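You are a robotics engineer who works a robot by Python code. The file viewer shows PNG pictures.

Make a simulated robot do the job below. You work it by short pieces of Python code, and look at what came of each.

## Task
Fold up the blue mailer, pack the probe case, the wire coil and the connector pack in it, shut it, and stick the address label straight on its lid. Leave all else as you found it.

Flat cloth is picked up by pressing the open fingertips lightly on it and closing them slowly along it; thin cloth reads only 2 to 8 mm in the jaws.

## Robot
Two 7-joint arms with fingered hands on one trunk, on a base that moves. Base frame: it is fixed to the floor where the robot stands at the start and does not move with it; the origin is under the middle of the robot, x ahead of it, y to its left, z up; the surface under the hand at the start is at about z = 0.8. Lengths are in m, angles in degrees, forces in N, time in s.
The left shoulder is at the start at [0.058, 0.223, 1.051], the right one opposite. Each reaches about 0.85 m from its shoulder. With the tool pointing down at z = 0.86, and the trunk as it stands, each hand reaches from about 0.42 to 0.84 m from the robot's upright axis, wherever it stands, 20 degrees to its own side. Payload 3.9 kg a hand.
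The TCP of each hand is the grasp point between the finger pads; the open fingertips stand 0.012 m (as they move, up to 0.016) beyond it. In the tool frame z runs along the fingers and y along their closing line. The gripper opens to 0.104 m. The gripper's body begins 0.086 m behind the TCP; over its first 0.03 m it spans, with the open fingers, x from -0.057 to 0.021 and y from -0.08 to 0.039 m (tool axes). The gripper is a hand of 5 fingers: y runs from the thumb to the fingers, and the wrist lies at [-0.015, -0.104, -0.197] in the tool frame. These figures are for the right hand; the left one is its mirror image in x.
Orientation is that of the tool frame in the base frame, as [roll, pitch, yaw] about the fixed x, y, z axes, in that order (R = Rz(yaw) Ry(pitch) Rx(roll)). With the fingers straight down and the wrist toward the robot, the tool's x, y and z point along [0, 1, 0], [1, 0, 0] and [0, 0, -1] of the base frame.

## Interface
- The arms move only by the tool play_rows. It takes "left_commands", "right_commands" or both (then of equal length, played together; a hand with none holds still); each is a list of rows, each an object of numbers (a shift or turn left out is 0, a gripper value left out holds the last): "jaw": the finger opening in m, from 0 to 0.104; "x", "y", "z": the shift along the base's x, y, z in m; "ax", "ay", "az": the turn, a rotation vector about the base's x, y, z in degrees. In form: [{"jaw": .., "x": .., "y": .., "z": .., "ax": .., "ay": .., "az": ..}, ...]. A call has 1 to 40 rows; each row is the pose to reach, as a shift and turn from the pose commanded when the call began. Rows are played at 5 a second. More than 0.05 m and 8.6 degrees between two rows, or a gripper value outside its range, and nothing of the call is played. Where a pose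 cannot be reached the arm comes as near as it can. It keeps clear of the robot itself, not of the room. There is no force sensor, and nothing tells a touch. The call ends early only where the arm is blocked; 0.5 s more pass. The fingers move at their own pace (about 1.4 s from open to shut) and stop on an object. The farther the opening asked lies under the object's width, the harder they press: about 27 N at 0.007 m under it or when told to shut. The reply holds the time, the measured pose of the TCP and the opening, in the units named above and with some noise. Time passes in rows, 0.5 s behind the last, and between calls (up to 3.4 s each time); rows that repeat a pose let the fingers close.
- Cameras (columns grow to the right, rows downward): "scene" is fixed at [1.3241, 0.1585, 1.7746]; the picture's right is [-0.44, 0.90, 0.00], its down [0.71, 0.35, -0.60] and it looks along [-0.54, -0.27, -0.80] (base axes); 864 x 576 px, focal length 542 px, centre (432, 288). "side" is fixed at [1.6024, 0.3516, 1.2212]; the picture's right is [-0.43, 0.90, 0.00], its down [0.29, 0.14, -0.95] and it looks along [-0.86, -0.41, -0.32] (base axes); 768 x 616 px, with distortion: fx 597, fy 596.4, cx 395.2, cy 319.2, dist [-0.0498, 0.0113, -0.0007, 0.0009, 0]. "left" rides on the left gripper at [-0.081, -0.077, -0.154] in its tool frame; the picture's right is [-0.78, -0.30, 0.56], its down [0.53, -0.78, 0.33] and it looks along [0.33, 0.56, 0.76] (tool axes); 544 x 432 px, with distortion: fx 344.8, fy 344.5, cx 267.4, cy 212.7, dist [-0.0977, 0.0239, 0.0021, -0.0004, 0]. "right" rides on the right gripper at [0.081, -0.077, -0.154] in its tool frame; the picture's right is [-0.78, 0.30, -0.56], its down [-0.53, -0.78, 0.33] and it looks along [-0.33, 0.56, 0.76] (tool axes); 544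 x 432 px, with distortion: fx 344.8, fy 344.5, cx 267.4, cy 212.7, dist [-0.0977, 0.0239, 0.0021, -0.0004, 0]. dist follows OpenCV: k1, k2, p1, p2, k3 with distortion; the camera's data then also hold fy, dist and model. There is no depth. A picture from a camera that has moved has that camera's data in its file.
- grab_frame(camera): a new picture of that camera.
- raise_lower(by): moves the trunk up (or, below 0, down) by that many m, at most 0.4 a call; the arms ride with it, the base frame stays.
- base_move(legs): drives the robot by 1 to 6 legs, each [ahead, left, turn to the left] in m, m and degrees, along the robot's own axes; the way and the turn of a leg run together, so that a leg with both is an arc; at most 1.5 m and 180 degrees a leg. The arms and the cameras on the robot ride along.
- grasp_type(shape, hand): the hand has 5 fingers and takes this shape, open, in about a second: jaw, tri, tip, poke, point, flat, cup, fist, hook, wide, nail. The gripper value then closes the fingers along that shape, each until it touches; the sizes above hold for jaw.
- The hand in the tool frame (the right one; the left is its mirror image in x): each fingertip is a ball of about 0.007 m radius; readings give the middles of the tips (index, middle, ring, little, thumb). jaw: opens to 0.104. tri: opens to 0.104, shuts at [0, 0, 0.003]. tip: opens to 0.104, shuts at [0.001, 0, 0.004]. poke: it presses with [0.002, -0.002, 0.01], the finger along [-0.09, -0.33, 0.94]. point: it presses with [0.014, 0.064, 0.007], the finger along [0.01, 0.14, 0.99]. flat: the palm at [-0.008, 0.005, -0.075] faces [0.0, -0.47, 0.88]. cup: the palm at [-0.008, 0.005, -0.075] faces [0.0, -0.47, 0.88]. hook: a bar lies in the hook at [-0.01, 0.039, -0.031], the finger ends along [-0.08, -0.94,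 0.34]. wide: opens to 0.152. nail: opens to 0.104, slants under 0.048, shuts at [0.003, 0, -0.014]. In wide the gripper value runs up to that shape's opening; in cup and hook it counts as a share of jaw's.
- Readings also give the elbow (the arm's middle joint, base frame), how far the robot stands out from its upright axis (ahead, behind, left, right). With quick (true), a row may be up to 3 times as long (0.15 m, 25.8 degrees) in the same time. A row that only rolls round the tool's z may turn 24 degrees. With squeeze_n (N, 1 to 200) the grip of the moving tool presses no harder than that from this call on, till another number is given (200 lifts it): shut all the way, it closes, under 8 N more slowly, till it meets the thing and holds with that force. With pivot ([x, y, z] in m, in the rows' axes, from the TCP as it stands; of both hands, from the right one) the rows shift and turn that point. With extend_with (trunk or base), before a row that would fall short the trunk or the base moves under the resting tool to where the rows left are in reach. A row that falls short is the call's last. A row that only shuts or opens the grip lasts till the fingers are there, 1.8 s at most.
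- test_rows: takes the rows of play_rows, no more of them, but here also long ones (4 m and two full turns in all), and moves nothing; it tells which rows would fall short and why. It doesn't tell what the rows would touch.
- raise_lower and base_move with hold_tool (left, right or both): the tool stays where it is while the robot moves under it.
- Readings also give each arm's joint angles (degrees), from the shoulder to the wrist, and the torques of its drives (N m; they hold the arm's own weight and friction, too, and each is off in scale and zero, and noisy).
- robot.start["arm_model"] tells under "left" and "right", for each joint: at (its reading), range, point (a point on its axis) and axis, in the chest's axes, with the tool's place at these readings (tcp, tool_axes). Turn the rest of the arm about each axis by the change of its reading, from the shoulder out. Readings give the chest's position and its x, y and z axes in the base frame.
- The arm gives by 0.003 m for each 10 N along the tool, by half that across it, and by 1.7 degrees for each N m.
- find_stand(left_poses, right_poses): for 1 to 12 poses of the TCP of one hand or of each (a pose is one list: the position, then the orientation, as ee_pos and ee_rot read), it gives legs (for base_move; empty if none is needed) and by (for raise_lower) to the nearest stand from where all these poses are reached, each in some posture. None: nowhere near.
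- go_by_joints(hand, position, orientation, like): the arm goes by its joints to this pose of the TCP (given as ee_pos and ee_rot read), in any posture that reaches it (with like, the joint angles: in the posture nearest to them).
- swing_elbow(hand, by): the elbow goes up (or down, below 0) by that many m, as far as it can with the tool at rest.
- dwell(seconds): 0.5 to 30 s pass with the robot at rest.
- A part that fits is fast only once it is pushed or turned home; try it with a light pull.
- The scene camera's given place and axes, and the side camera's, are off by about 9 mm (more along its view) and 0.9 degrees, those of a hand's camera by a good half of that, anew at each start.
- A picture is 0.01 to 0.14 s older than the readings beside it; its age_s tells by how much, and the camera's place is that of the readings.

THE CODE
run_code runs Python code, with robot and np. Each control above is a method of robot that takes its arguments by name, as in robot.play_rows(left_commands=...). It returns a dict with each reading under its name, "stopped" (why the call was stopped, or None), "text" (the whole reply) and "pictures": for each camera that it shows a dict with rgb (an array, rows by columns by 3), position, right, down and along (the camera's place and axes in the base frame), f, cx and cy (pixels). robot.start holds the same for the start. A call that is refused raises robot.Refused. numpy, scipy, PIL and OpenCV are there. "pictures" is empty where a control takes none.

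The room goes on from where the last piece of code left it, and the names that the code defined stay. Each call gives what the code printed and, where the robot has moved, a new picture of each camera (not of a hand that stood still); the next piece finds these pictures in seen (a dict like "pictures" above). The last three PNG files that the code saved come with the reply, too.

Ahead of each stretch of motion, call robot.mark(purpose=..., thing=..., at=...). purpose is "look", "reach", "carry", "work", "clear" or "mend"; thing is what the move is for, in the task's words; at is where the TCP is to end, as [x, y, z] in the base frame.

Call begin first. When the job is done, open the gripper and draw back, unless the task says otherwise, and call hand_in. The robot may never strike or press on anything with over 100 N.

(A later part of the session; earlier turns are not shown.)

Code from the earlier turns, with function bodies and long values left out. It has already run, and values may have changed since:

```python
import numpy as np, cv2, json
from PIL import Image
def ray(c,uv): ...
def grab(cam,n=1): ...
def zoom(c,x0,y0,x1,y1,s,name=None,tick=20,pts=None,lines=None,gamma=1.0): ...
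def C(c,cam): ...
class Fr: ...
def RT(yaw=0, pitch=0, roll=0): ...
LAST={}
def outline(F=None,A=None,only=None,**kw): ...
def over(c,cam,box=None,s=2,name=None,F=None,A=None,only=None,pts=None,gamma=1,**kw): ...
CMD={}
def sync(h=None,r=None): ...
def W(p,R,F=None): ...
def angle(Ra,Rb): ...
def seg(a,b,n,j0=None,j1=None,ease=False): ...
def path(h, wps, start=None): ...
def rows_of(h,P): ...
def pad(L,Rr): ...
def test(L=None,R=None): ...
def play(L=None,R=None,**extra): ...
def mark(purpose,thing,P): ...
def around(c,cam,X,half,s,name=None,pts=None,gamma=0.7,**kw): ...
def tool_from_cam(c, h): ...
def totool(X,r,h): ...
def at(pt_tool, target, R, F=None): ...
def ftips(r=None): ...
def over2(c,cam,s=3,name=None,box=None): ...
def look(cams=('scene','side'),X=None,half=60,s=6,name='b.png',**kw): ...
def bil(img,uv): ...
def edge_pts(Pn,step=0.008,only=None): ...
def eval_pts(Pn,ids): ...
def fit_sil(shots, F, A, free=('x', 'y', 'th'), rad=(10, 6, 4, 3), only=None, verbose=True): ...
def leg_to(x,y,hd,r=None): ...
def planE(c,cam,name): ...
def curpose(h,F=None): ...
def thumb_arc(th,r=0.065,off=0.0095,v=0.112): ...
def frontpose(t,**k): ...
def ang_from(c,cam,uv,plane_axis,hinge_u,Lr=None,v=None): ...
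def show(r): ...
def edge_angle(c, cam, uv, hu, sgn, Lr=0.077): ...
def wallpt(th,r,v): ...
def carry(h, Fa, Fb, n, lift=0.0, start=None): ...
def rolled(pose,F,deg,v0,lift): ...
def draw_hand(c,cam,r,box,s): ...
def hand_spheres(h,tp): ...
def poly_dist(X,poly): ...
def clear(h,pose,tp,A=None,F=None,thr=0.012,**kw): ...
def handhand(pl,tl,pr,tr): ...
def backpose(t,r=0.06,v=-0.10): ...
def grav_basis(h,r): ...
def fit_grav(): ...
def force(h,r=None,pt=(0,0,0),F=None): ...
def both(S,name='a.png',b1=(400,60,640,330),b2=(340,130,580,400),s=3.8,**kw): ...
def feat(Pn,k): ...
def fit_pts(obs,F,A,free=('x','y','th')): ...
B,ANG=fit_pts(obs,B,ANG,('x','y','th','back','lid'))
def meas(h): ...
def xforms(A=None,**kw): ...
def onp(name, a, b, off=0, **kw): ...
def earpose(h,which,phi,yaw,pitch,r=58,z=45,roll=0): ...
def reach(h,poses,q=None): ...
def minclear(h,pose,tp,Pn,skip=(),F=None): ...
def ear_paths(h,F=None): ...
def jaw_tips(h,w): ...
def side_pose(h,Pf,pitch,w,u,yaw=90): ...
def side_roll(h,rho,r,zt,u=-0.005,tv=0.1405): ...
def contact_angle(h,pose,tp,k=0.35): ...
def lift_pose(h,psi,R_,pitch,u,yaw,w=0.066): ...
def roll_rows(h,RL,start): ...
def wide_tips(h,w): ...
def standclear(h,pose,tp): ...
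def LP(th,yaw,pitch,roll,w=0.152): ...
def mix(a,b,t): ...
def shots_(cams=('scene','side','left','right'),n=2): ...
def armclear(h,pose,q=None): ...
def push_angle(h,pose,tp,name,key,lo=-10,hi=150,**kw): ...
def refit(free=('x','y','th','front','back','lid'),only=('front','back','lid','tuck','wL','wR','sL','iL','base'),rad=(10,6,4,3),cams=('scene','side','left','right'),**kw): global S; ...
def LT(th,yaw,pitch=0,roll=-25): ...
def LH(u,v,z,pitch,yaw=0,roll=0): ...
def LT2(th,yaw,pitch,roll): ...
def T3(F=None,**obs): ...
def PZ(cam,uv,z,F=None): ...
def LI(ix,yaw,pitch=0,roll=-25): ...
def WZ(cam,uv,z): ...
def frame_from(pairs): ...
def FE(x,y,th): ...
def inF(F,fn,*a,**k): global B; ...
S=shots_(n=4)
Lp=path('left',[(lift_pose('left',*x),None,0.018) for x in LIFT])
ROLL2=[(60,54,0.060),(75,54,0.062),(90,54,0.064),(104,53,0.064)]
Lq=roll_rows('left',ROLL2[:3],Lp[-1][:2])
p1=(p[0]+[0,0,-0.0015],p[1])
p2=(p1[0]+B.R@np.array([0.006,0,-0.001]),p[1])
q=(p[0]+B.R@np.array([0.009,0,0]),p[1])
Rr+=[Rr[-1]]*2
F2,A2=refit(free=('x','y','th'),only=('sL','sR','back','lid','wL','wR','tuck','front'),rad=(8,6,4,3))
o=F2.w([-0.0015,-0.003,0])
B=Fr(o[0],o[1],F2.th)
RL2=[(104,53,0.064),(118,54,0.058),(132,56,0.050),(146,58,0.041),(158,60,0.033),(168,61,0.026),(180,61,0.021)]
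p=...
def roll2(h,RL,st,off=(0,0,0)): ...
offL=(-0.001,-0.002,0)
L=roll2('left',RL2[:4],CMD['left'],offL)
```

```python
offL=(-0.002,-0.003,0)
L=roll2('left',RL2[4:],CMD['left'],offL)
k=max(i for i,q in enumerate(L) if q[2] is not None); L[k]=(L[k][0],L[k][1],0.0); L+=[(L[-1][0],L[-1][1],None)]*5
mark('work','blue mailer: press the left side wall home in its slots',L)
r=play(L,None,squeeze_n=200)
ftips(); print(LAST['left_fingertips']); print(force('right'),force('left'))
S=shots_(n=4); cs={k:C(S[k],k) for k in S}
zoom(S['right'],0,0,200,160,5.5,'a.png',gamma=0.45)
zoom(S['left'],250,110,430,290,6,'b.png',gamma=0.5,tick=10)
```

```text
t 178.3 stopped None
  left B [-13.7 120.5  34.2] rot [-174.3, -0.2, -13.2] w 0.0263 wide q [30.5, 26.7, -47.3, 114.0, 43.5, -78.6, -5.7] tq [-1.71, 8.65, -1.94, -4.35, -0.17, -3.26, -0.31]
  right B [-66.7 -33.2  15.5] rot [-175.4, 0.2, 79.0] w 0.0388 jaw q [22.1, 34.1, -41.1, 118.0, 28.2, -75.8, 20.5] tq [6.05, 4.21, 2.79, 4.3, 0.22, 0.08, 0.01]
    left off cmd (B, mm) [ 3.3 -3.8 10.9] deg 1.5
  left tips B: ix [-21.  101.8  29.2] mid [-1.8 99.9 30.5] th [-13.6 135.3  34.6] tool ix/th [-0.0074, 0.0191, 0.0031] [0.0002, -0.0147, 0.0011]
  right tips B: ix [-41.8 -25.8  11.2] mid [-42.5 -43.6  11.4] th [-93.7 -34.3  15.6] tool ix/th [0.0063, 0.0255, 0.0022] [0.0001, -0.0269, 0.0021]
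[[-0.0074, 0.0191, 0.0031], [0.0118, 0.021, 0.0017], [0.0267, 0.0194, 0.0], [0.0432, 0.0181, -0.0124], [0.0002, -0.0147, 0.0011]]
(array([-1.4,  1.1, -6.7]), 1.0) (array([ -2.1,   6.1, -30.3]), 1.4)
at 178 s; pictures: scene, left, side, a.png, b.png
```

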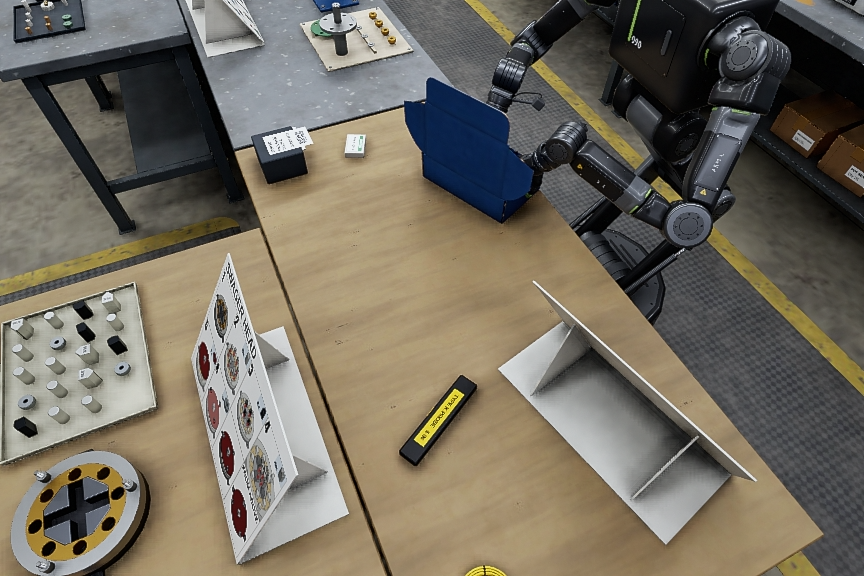

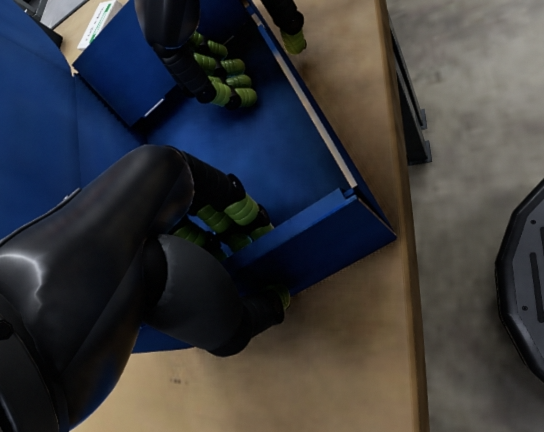

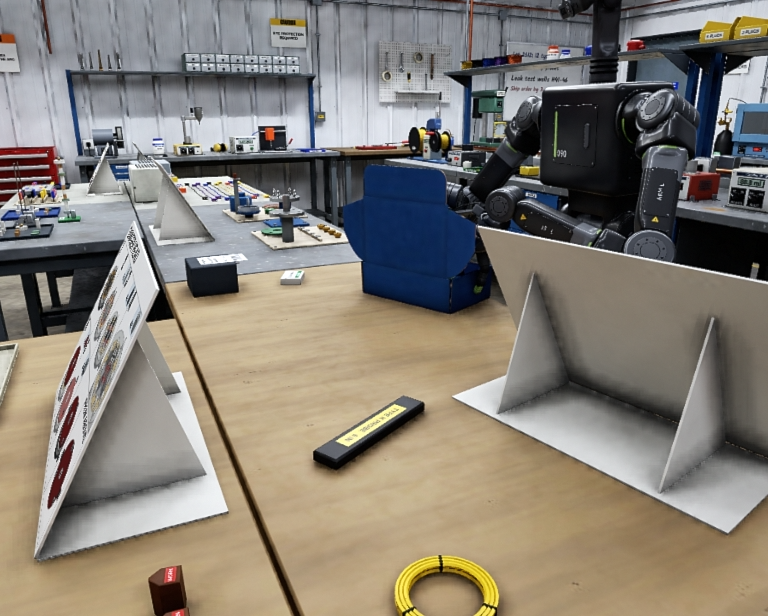

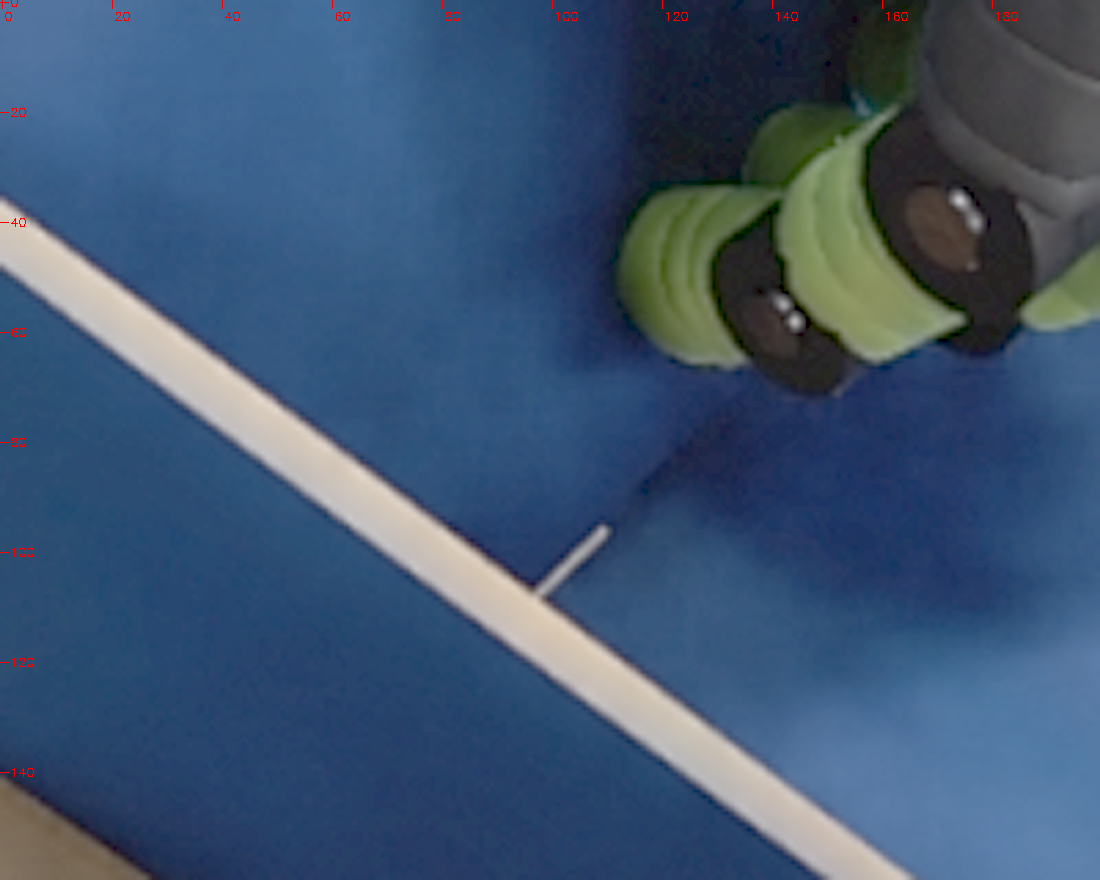

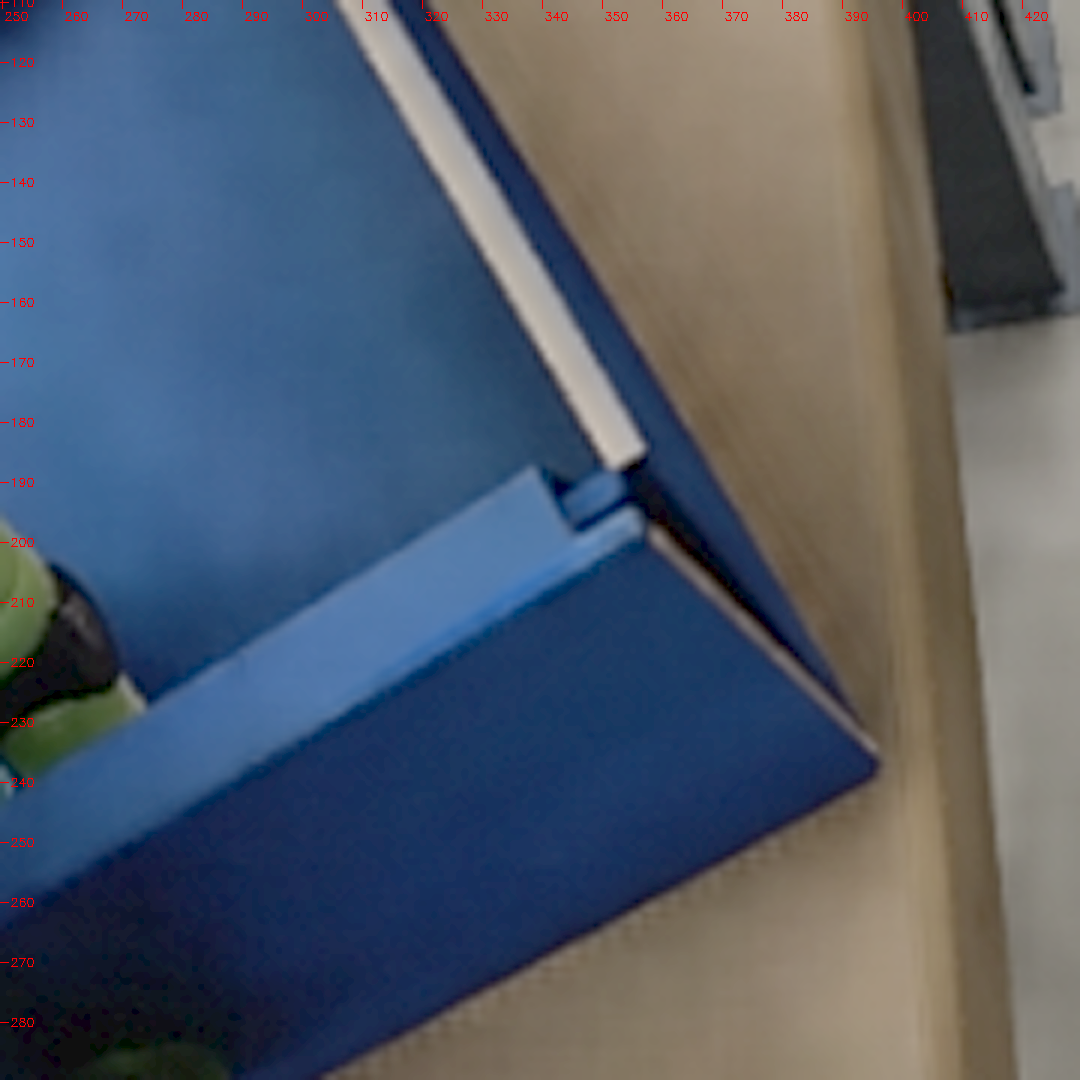

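```python
m=meas('left'); p=CMD['left']
tgt=W([-0.0165,0.1215,0.0355],B.R.T@p[1])
L=seg(p,tgt,2); L[0]=(L[0][0],L[0][1],0.0); L+=[L[-1]]*5
mark('work','blue mailer: press the left side wall home in its slots',L)
r=play(L,None)
ftips(); print(LAST['left_fingertips']); print(force('right'),force('left'))
S=shots_(n=4); cs={k:C(S[k],k) for k in S}
zoom(S['right'],0,0,200,160,5.5,'a.png',gamma=0.45)
zoom(S['left'],250,110,430,290,6,'b.png',gamma=0.5,tick=10)
```

```text
t 179.8 stopped None
  left B [-14.8 122.3  35.4] rot [-173.2, 0.3, -13.0] w 0.024 wide q [30.9, 26.6, -47.5, 114.6, 43.6, -80.2, -4.9] tq [8.37, 1.81, 3.87, 3.42, 0.46, -0.34, -0.14]
  right B [-65.9 -31.8  15.5] rot [-175.3, 0.0, 79.2] w 0.0384 jaw q [22.0, 34.2, -41.1, 118.3, 28.3, -75.9, 20.5] tq [6.74, 5.83, 4.0, 3.74, -0.37, 0.19, 0.0]
    left off cmd (B, mm) [ 1.7  0.8 -0.1] deg 0.7
  left tips B: ix [-21.3 105.   30.2] mid [ -4.3 104.2  30.4] th [-15.  136.4  36.1] tool ix/th [-0.0067, 0.0178, 0.0031] [-0.0001, -0.0141, 0.001]
  right tips B: ix [-41.  -24.3  11.2] mid [-41.7 -42.1  11.3] th [-94.1 -33.5  15.6] tool ix/th [0.0063, 0.0255, 0.0022] [-0.0003, -0.0281, 0.0022]
[[-0.0067, 0.0178, 0.0031], [0.0103, 0.0187, 0.0028], [0.0268, 0.0176, 0.0], [0.0432, 0.0181, -0.0124], [-0.0001, -0.0141, 0.001]]
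(array([ 0.2, -1.3, -6.6]), 0.7) (array([-2.3,  2.5, -4.4]), 0.9)
at 182 s; pictures: scene, left, side, a.png, b.png
```

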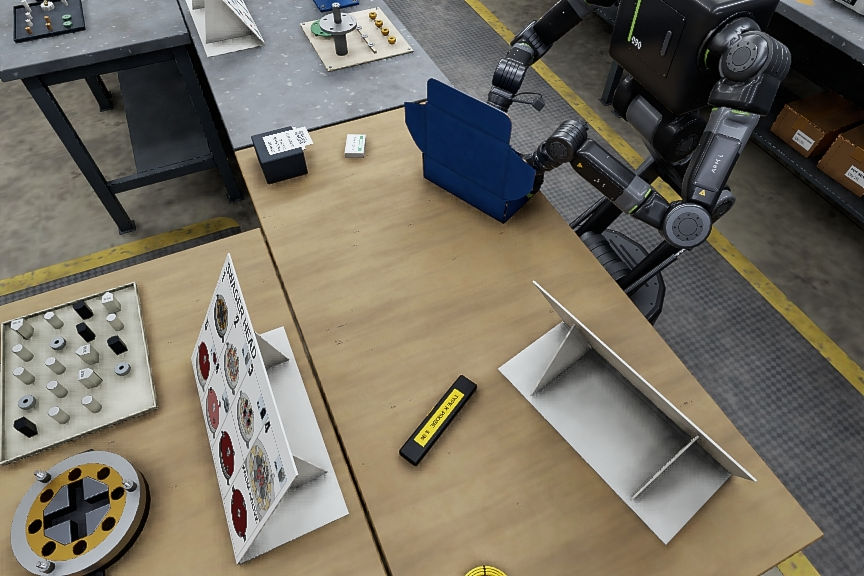

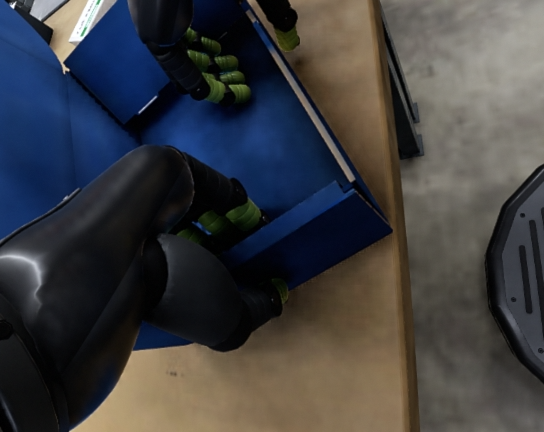

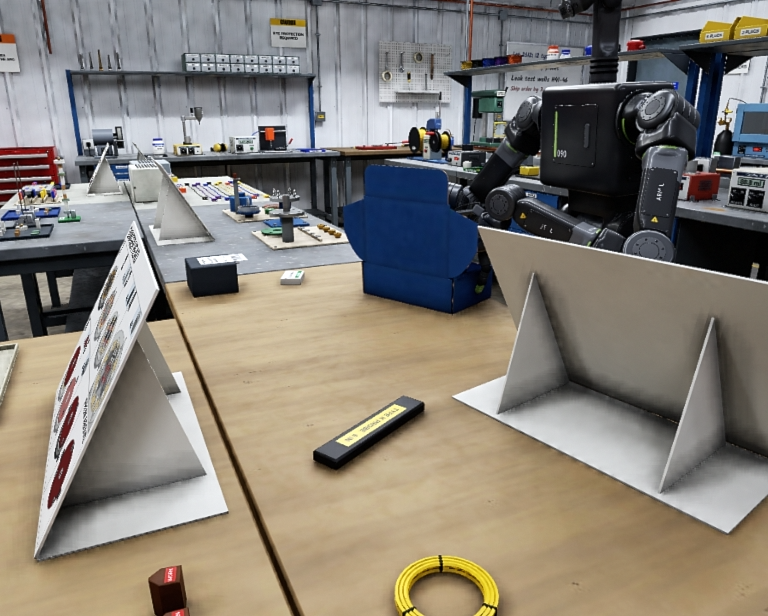

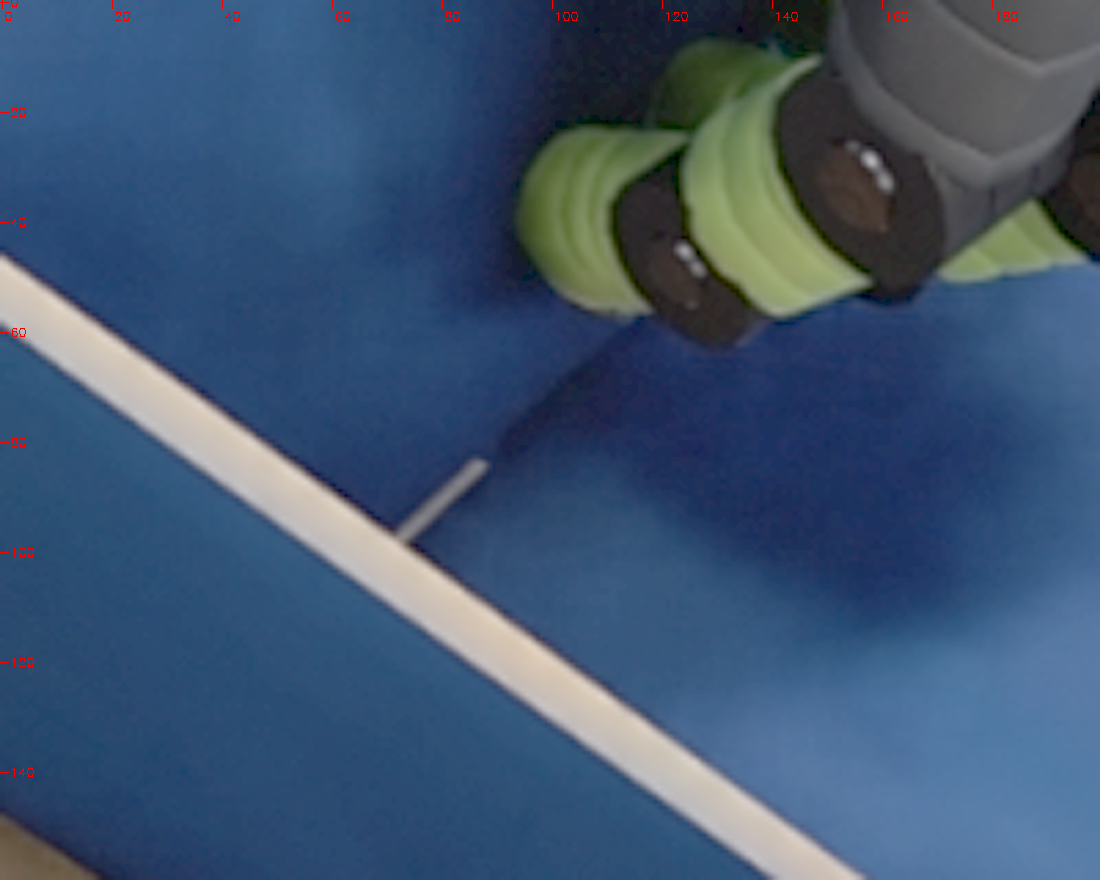

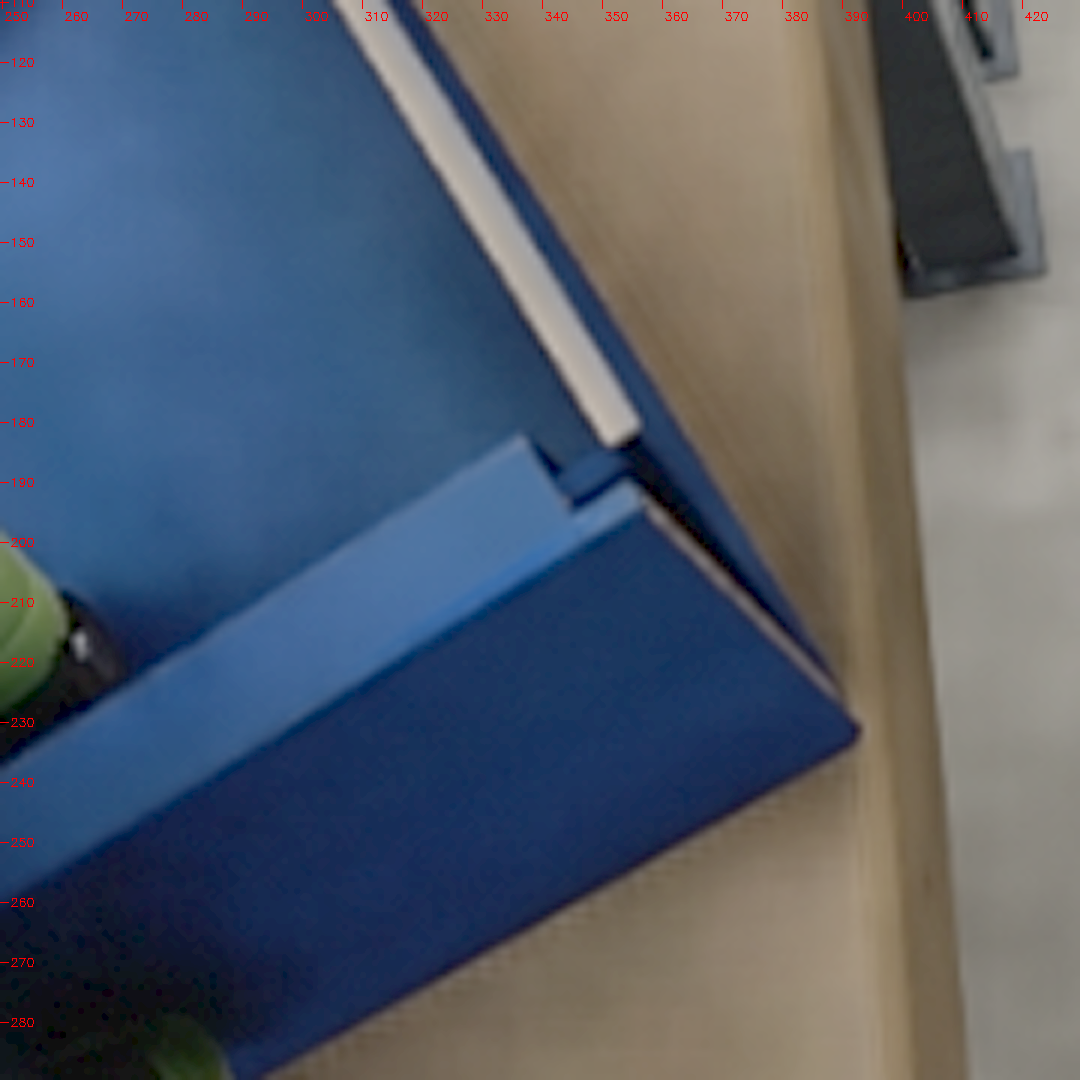

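```python
P1=W([-0.016,0.120,0.0355],RT(-90,-6)); P2=W([-0.016,0.1215,0.0195],RT(-90,-3))
print(clear('left',P2,jaw_tips('left',0.032),rL=165,thr=0.01))
L=[(P1[0],P1[1],0.034)]*2+path('left',[(P2,None,0.008)],start=P1); P3=(P2[0]+B.R@np.array([0,0.003,0]),P2[1]); L+=[(P2[0],P2[1],0.0)]+[(P3[0],P3[1],0.0)]*6
mark('work','blue mailer: press the left side wall home in its slots',L)
r=play(L,None)
ftips(); print(LAST['left_fingertips']); print(force('right'),force('left'))
S=shots_(n=4); cs={k:C(S[k],k) for k in S}
zoom(S['right'],0,0,200,160,5.5,'a.png',gamma=0.45)
zoom(S['left'],250,70,430,250,6,'b.png',gamma=0.5,tick=10)
```

```text
base:ixT:4 efL:thT:9 sL:th:5 rimL:th:5 iL:ixT:0 table:ixT:7
t 186.8 stopped None
  left B [-15.4 124.6  18.9] rot [-176.9, 0.4, -13.4] w 0.0077 wide q [26.7, 28.6, -46.5, 114.4, 43.3, -73.4, -7.9] tq [11.46, 1.06, 6.57, 5.48, 0.21, 0.5, -0.14]
  right B [-65.4 -32.8  16.4] rot [-175.3, -0.1, 79.2] w 0.0383 jaw q [22.0, 34.2, -41.0, 118.3, 28.4, -75.9, 20.5] tq [6.28, 5.71, 3.52, 4.23, -0.21, 0.09, -0.02]
    left off cmd (B, mm) [ 0.6  0.1 -0.6] deg 0.4
  left tips B: ix [-23.7 115.3  15.7] mid [ -5.1 115.5  15.2] th [-17.  133.   18.2] tool ix/th [-0.0083, 0.0095, 0.0027] [-0.0016, -0.0083, 0.0012]
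  right tips B: ix [-40.5 -25.3  12.1] mid [-41.1 -43.1  12.2] th [-93.5 -34.5  16.5] tool ix/th [0.0063, 0.0255, 0.0022] [-0.0003, -0.0281, 0.0022]
[[-0.0083, 0.0095, 0.0027], [0.0103, 0.0093, 0.0031], [0.0276, 0.0101, -0.0002], [0.0427, 0.009, -0.0123], [-0.0016, -0.0083, 0.0012]]
(array([-1. , -0.7, -6. ]), 0.8) (array([-0. ,  2.4,  4.1]), 1.4)
at 187 s; pictures: scene, left, side, a.png, b.png
```

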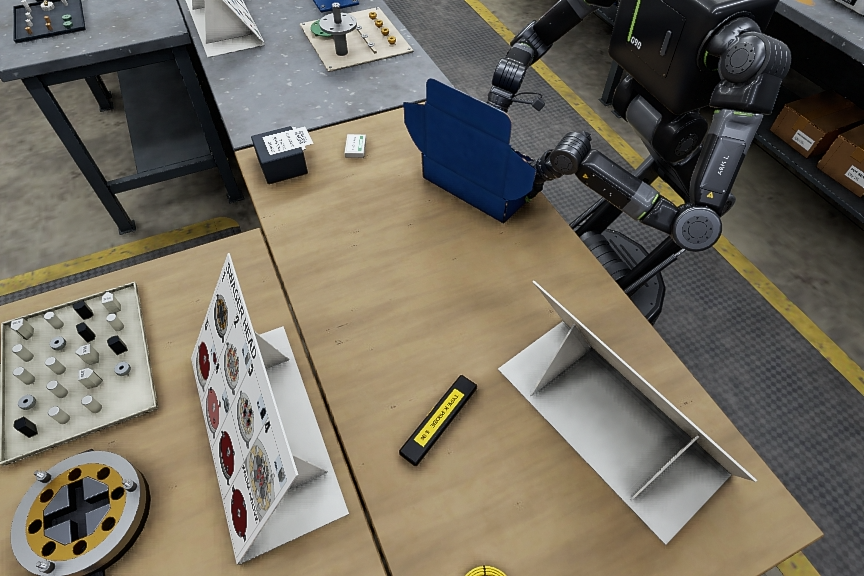

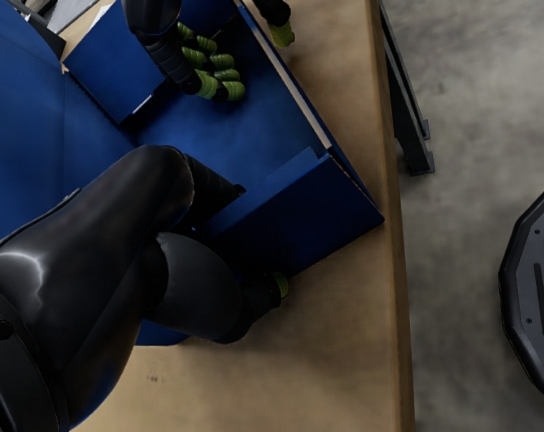

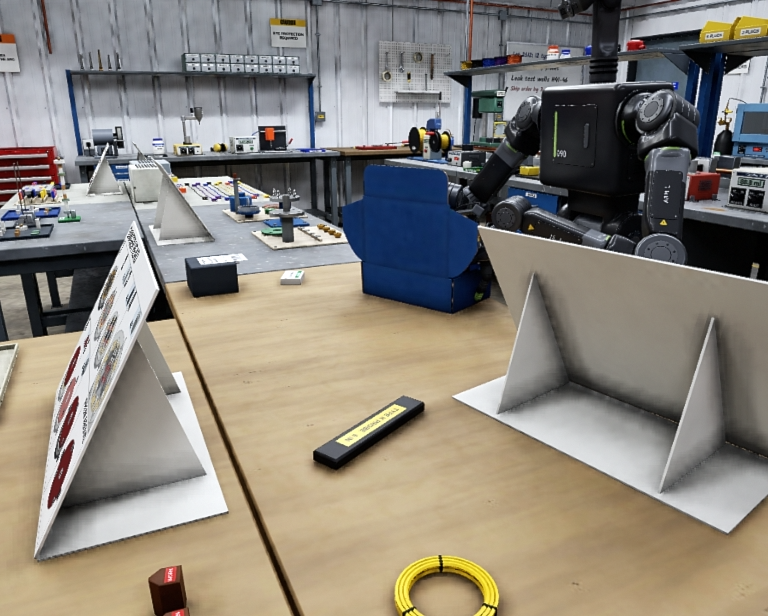

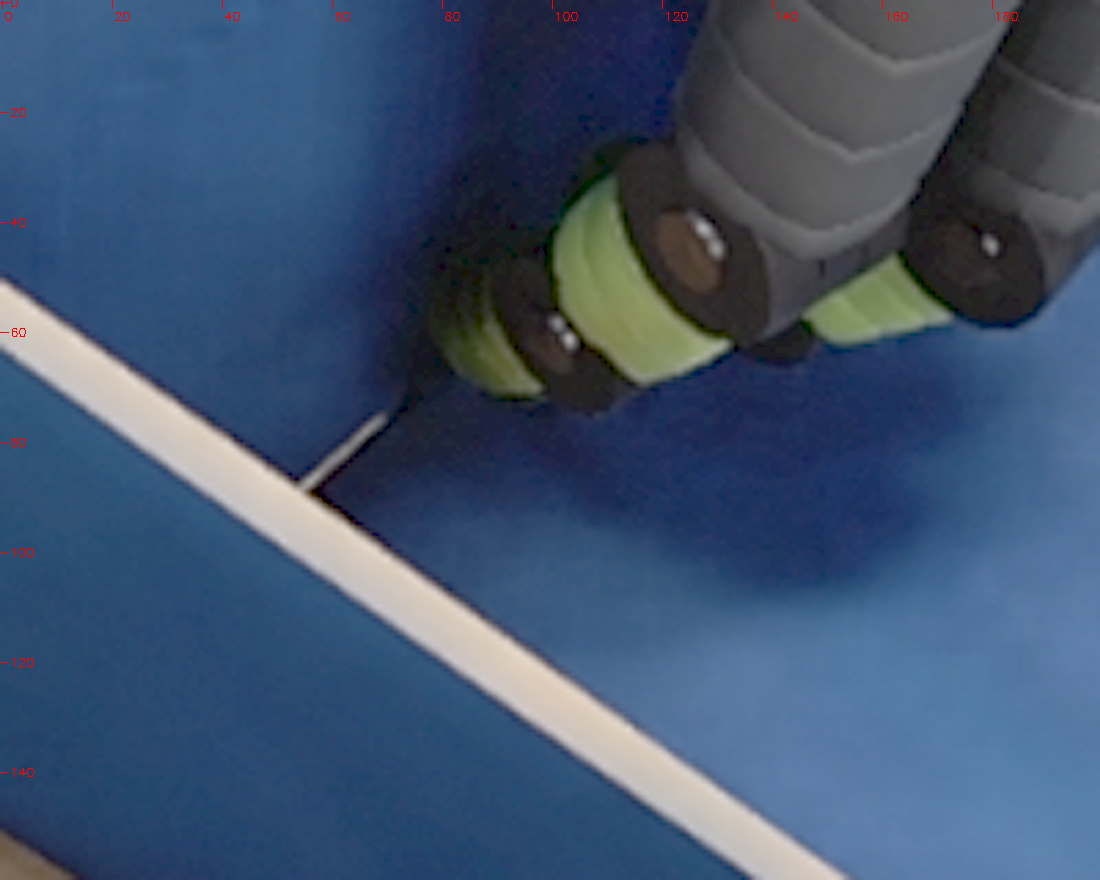

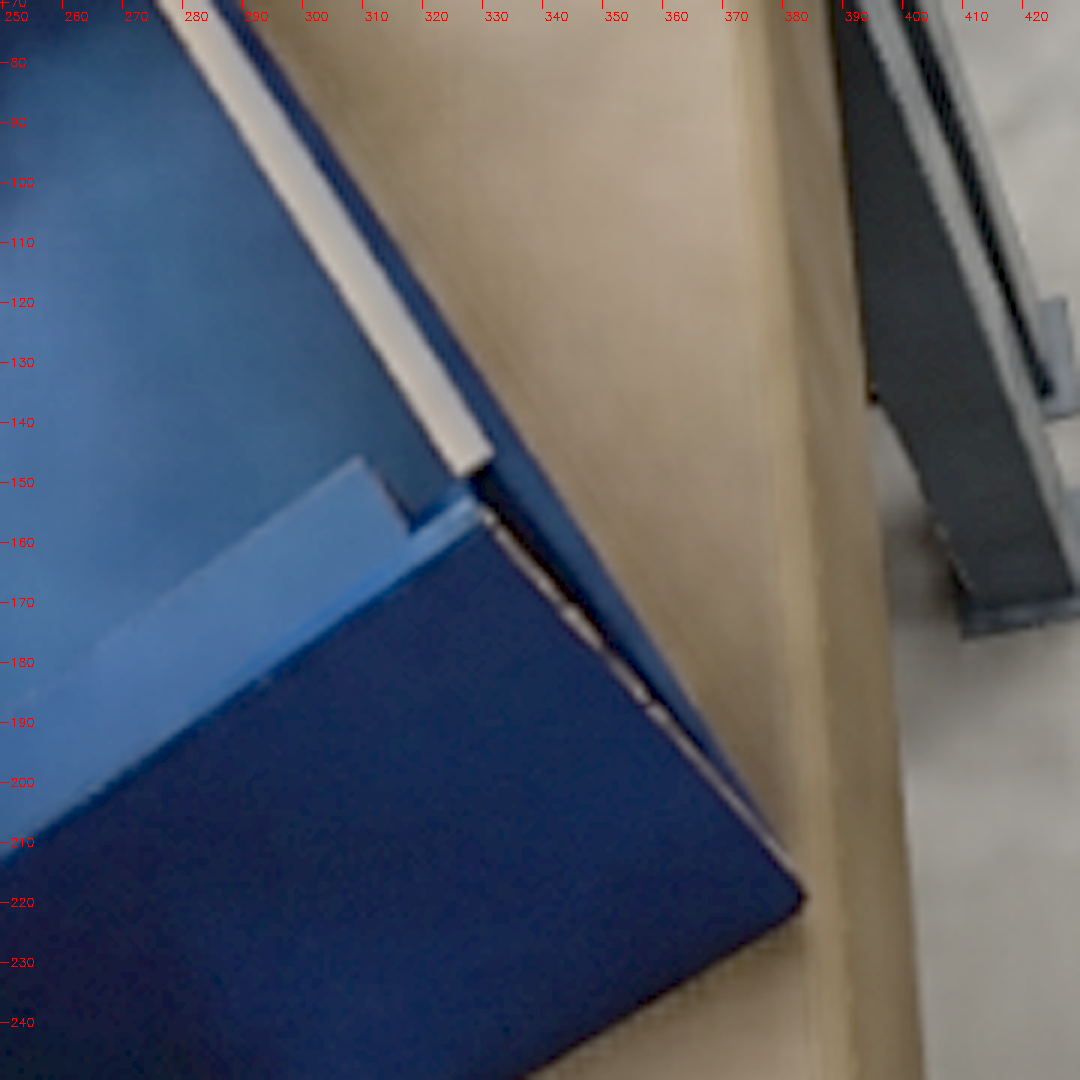

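```python
S0=S
p=CMD['left']; tl_=np.array(LAST['left_fingertips']); th=B.l(p[0]+p[1]@tl_[4])
P=at(tl_[4],th+[0,-0.001,-0.0065],RT(-90,-11))
print(clear('left',P,tl_,rL=180,thr=0.01))
L=path('left',[(P,None,0.003,3)]); L+=[L[-1]]*2
mark('work','blue mailer: press the left tabs down into their slots',L)
r=play(L,None)
ftips(); print(LAST['left_fingertips']); print(force('right'),force('left'))
S=shots_(n=4); cs={k:C(S[k],k) for k in S}
a=zoom(S0['right'],30,50,110,110,11,gamma=0.45,tick=10); b=zoom(S['right'],30,50,110,110,11,gamma=0.45,tick=10); Image.fromarray(np.hstack([a,b])).save('a.png')
zoom(S['left'],250,50,430,230,6,'b.png',gamma=0.5,tick=10)
```

```text
base:midT:-3 efL:thT:-5 ebL:ringT:6 sL:thT:-9 rimL:th:-7 iL:th:-3 table:midT:-0
t 188.3 stopped None
  left B [-16.3 124.3  15.7] rot [-168.8, 0.5, -13.3] w 0.0081 wide q [32.0, 24.8, -50.0, 110.6, 42.5, -82.1, -5.2] tq [8.38, 2.61, 4.45, 0.49, -1.09, 0.13, -0.37]
  right B [-66.  -32.4  16.3] rot [-175.3, 0.0, 79.1] w 0.0407 jaw q [22.1, 34.1, -41.1, 118.0, 28.3, -75.8, 20.4] tq [6.45, 4.91, 3.55, 3.5, -0.23, -0.03, -0.03]
    left off cmd (B, mm) [-0.3  0.9  3.9] deg 0.6
  left tips B: ix [-20.  116.9  11.3] mid [ -3.6 115.9  11.5] th [-17.3 134.8  16. ] tool ix/th [-0.0037, 0.0081, 0.0029] [-0.001, -0.0103, 0.0017]
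  right tips B: ix [-41.1 -25.   12. ] mid [-38.9 -42.6  11.8] th [-94.1 -34.   16.4] tool ix/th [0.0063, 0.0255, 0.0022] [-0.0003, -0.0281, 0.0022]
[[-0.0037, 0.0081, 0.0029], [0.0127, 0.0091, 0.0024], [0.0274, 0.0092, -0.0006], [0.0418, 0.0072, -0.0116], [-0.001, -0.0103, 0.0017]]
(array([-0.6, -0.9, -7.4]), 1.2) (array([  4.1,  -1.8, -12.8]), 1.0)
at 188 s; pictures: scene, left, side, a.png, b.png
```

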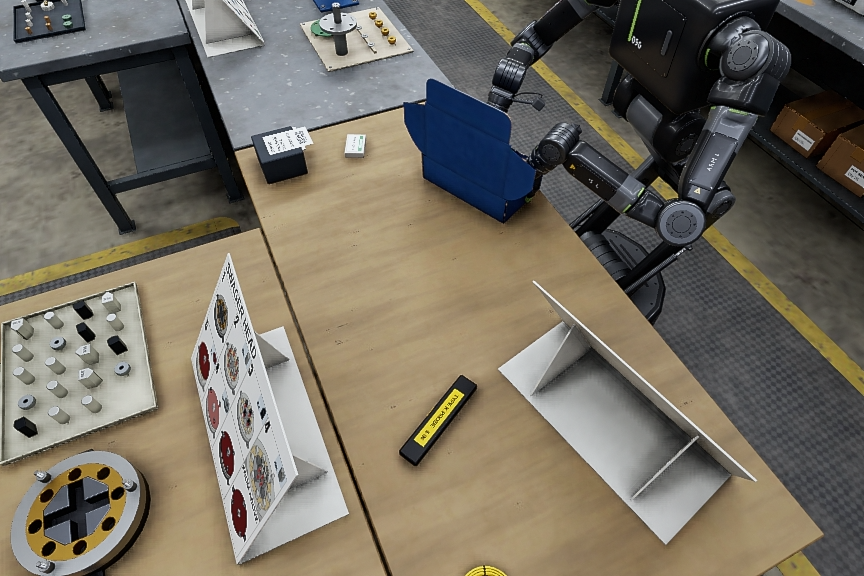

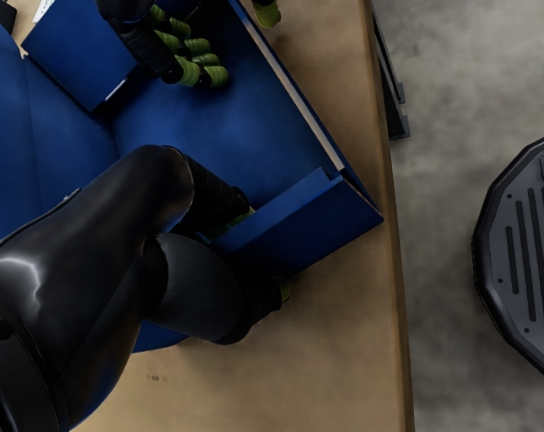

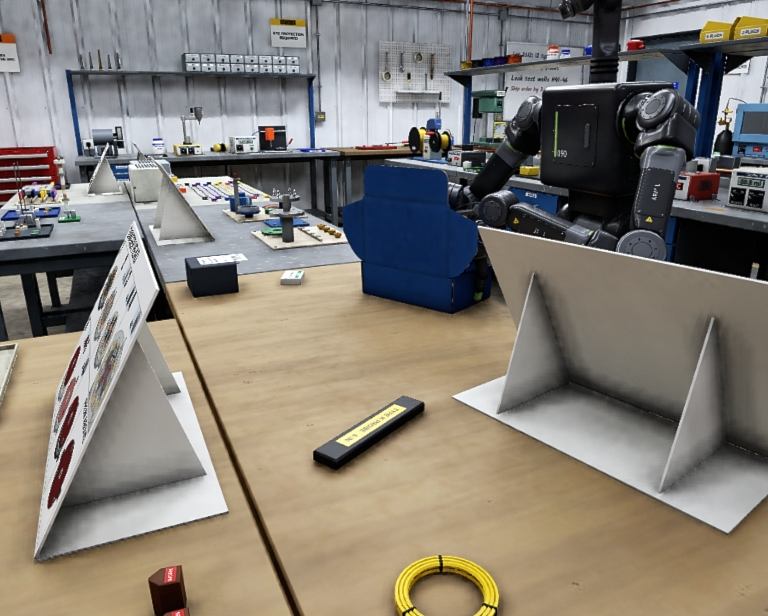

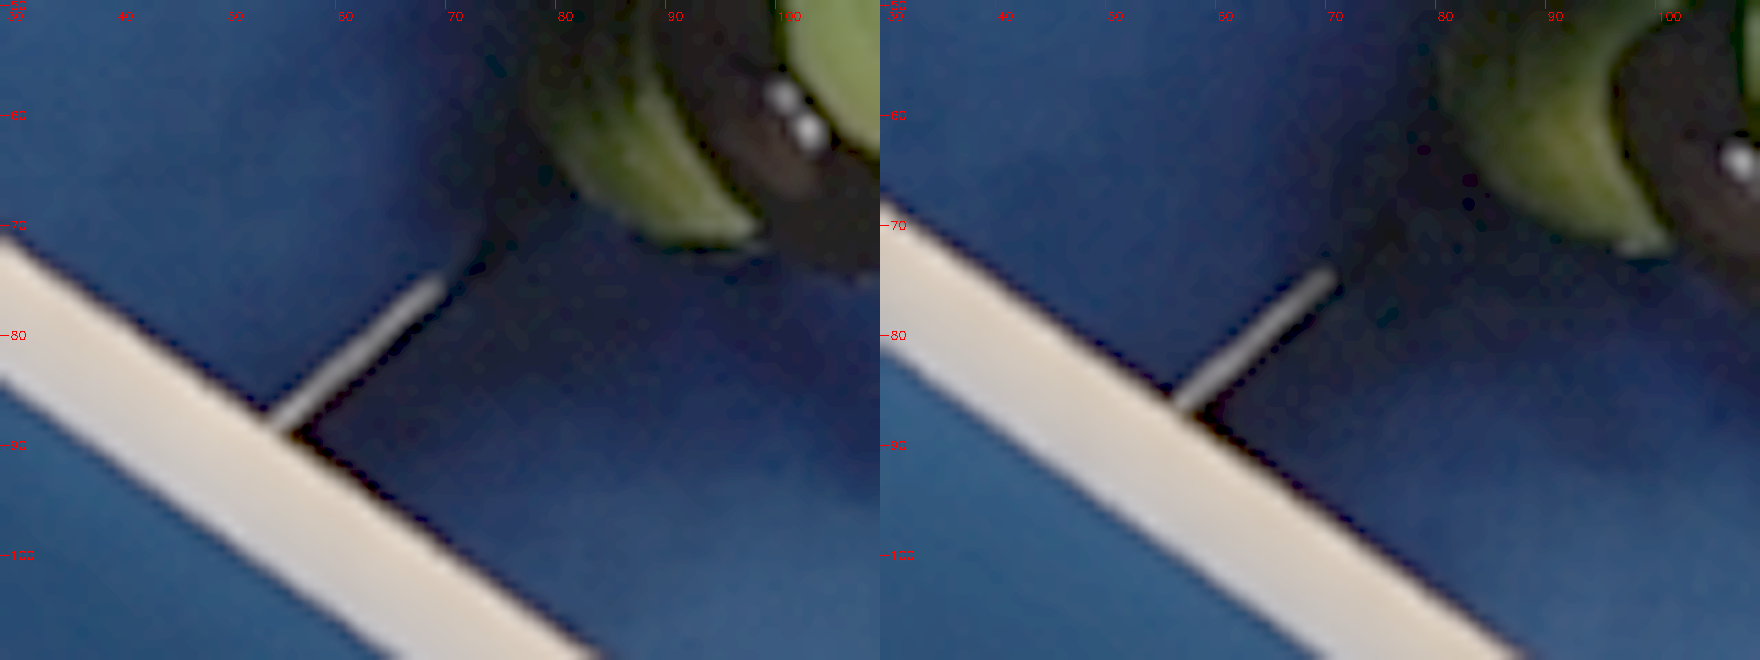

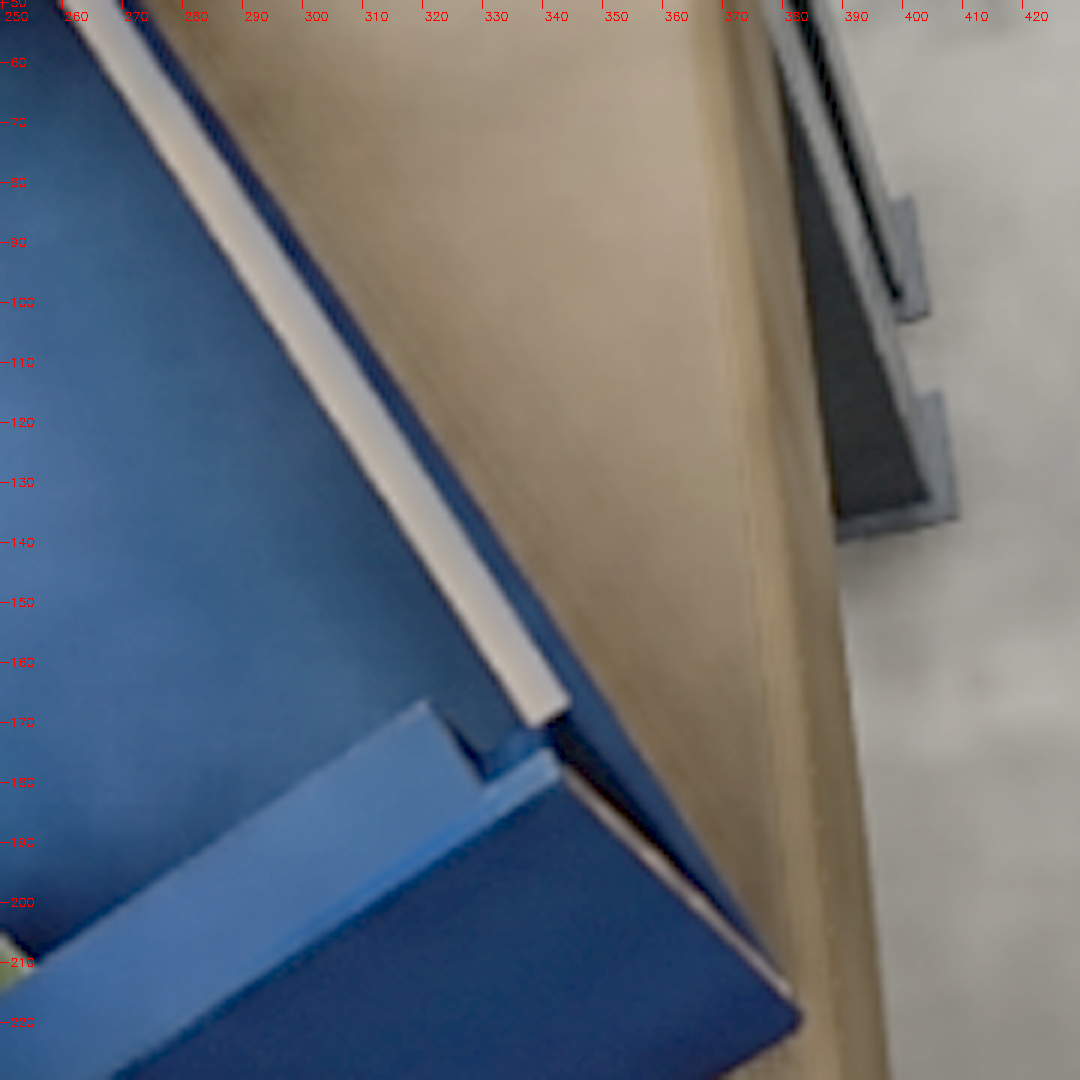

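```python
S={k:grab(k,10) for k in ('left','right')}; S.update(shots_(('scene','side'),3)); cs={k:C(S[k],k) for k in S}
def PU(cam,uv,axis,val,F=None):
    F=F or B; c=cs[cam]; o=F.l(np.array(c['position'])); d=ray(c,[uv])[0]@F.R; t=(val-o[axis])/d[axis]; return np.round((o+t*d)*1000,1)
print('cam L',np.round(B.l(np.array(cs['left']['position']))*1000),'cam R',np.round(B.l(np.array(cs['right']['position']))*1000))
print('bottom corner',PU('left',(383.5,219.5),2,0.0005),'edge',PU('left',(300,274),2,0.0005))
for nm,uv in(('outer top outer',(343,178.5)),('outer top inner',(340.5,174.5)),('rim notch',(330,180.5)),('rim inner',(320.5,166)),('front top outer',(344.5,167.5)),('front top inner',(339,171))):
    print(nm,[PU('left',uv,2,z).tolist() for z in(0.078,0.081,0.084)])
for z in(0.001,0.003,0.005): print('strip',PU('right',(70,74.5),2,z),PU('right',(57,86),2,z))
img=S['right']['rgb'].astype(float)
sub=img[55:100,45:95]; sub=np.clip(sub/40,0,1)**0.7*255
Image.fromarray(cv2.resize(sub.astype(np.uint8),None,fx=20,fy=20,interpolation=cv2.INTER_CUBIC)).save('a.png')
zoom(S['left'],300,145,370,215,15,'b.png',gamma=0.5,tick=5)
```

```text
cam L [-95. 172. 187.] cam R [-134.   55.  174.]
bottom corner [-84.1 127.8   0.5] edge [-28.  130.9   0.5]
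outer top outer [[-84.5, 127.3, 78.0], [-84.8, 128.5, 81.0], [-85.1, 129.8, 84.0]]
outer top inner [[-84.5, 125.6, 78.0], [-84.8, 126.9, 81.0], [-85.1, 128.1, 84.0]]
rim notch [[-80.4, 125.3, 78.0], [-80.8, 126.6, 81.0], [-81.2, 127.9, 84.0]]
rim inner [[-80.1, 118.7, 78.0], [-80.5, 120.2, 81.0], [-80.9, 121.6, 84.0]]
front top outer [[-86.8, 124.2, 78.0], [-87.1, 125.5, 81.0], [-87.3, 126.9, 84.0]]
front top inner [[-84.6, 124.2, 78.0], [-84.9, 125.5, 81.0], [-85.2, 126.8, 84.0]]
strip [-31.8 121.7   1. ] [-41.7 121.6   1. ]
strip [-33.  120.9   3. ] [-42.8 120.8   3. ]
strip [-34.1 120.1   5. ] [-43.9 120.1   5. ]
at 188 s; pictures: a.png, b.png
```

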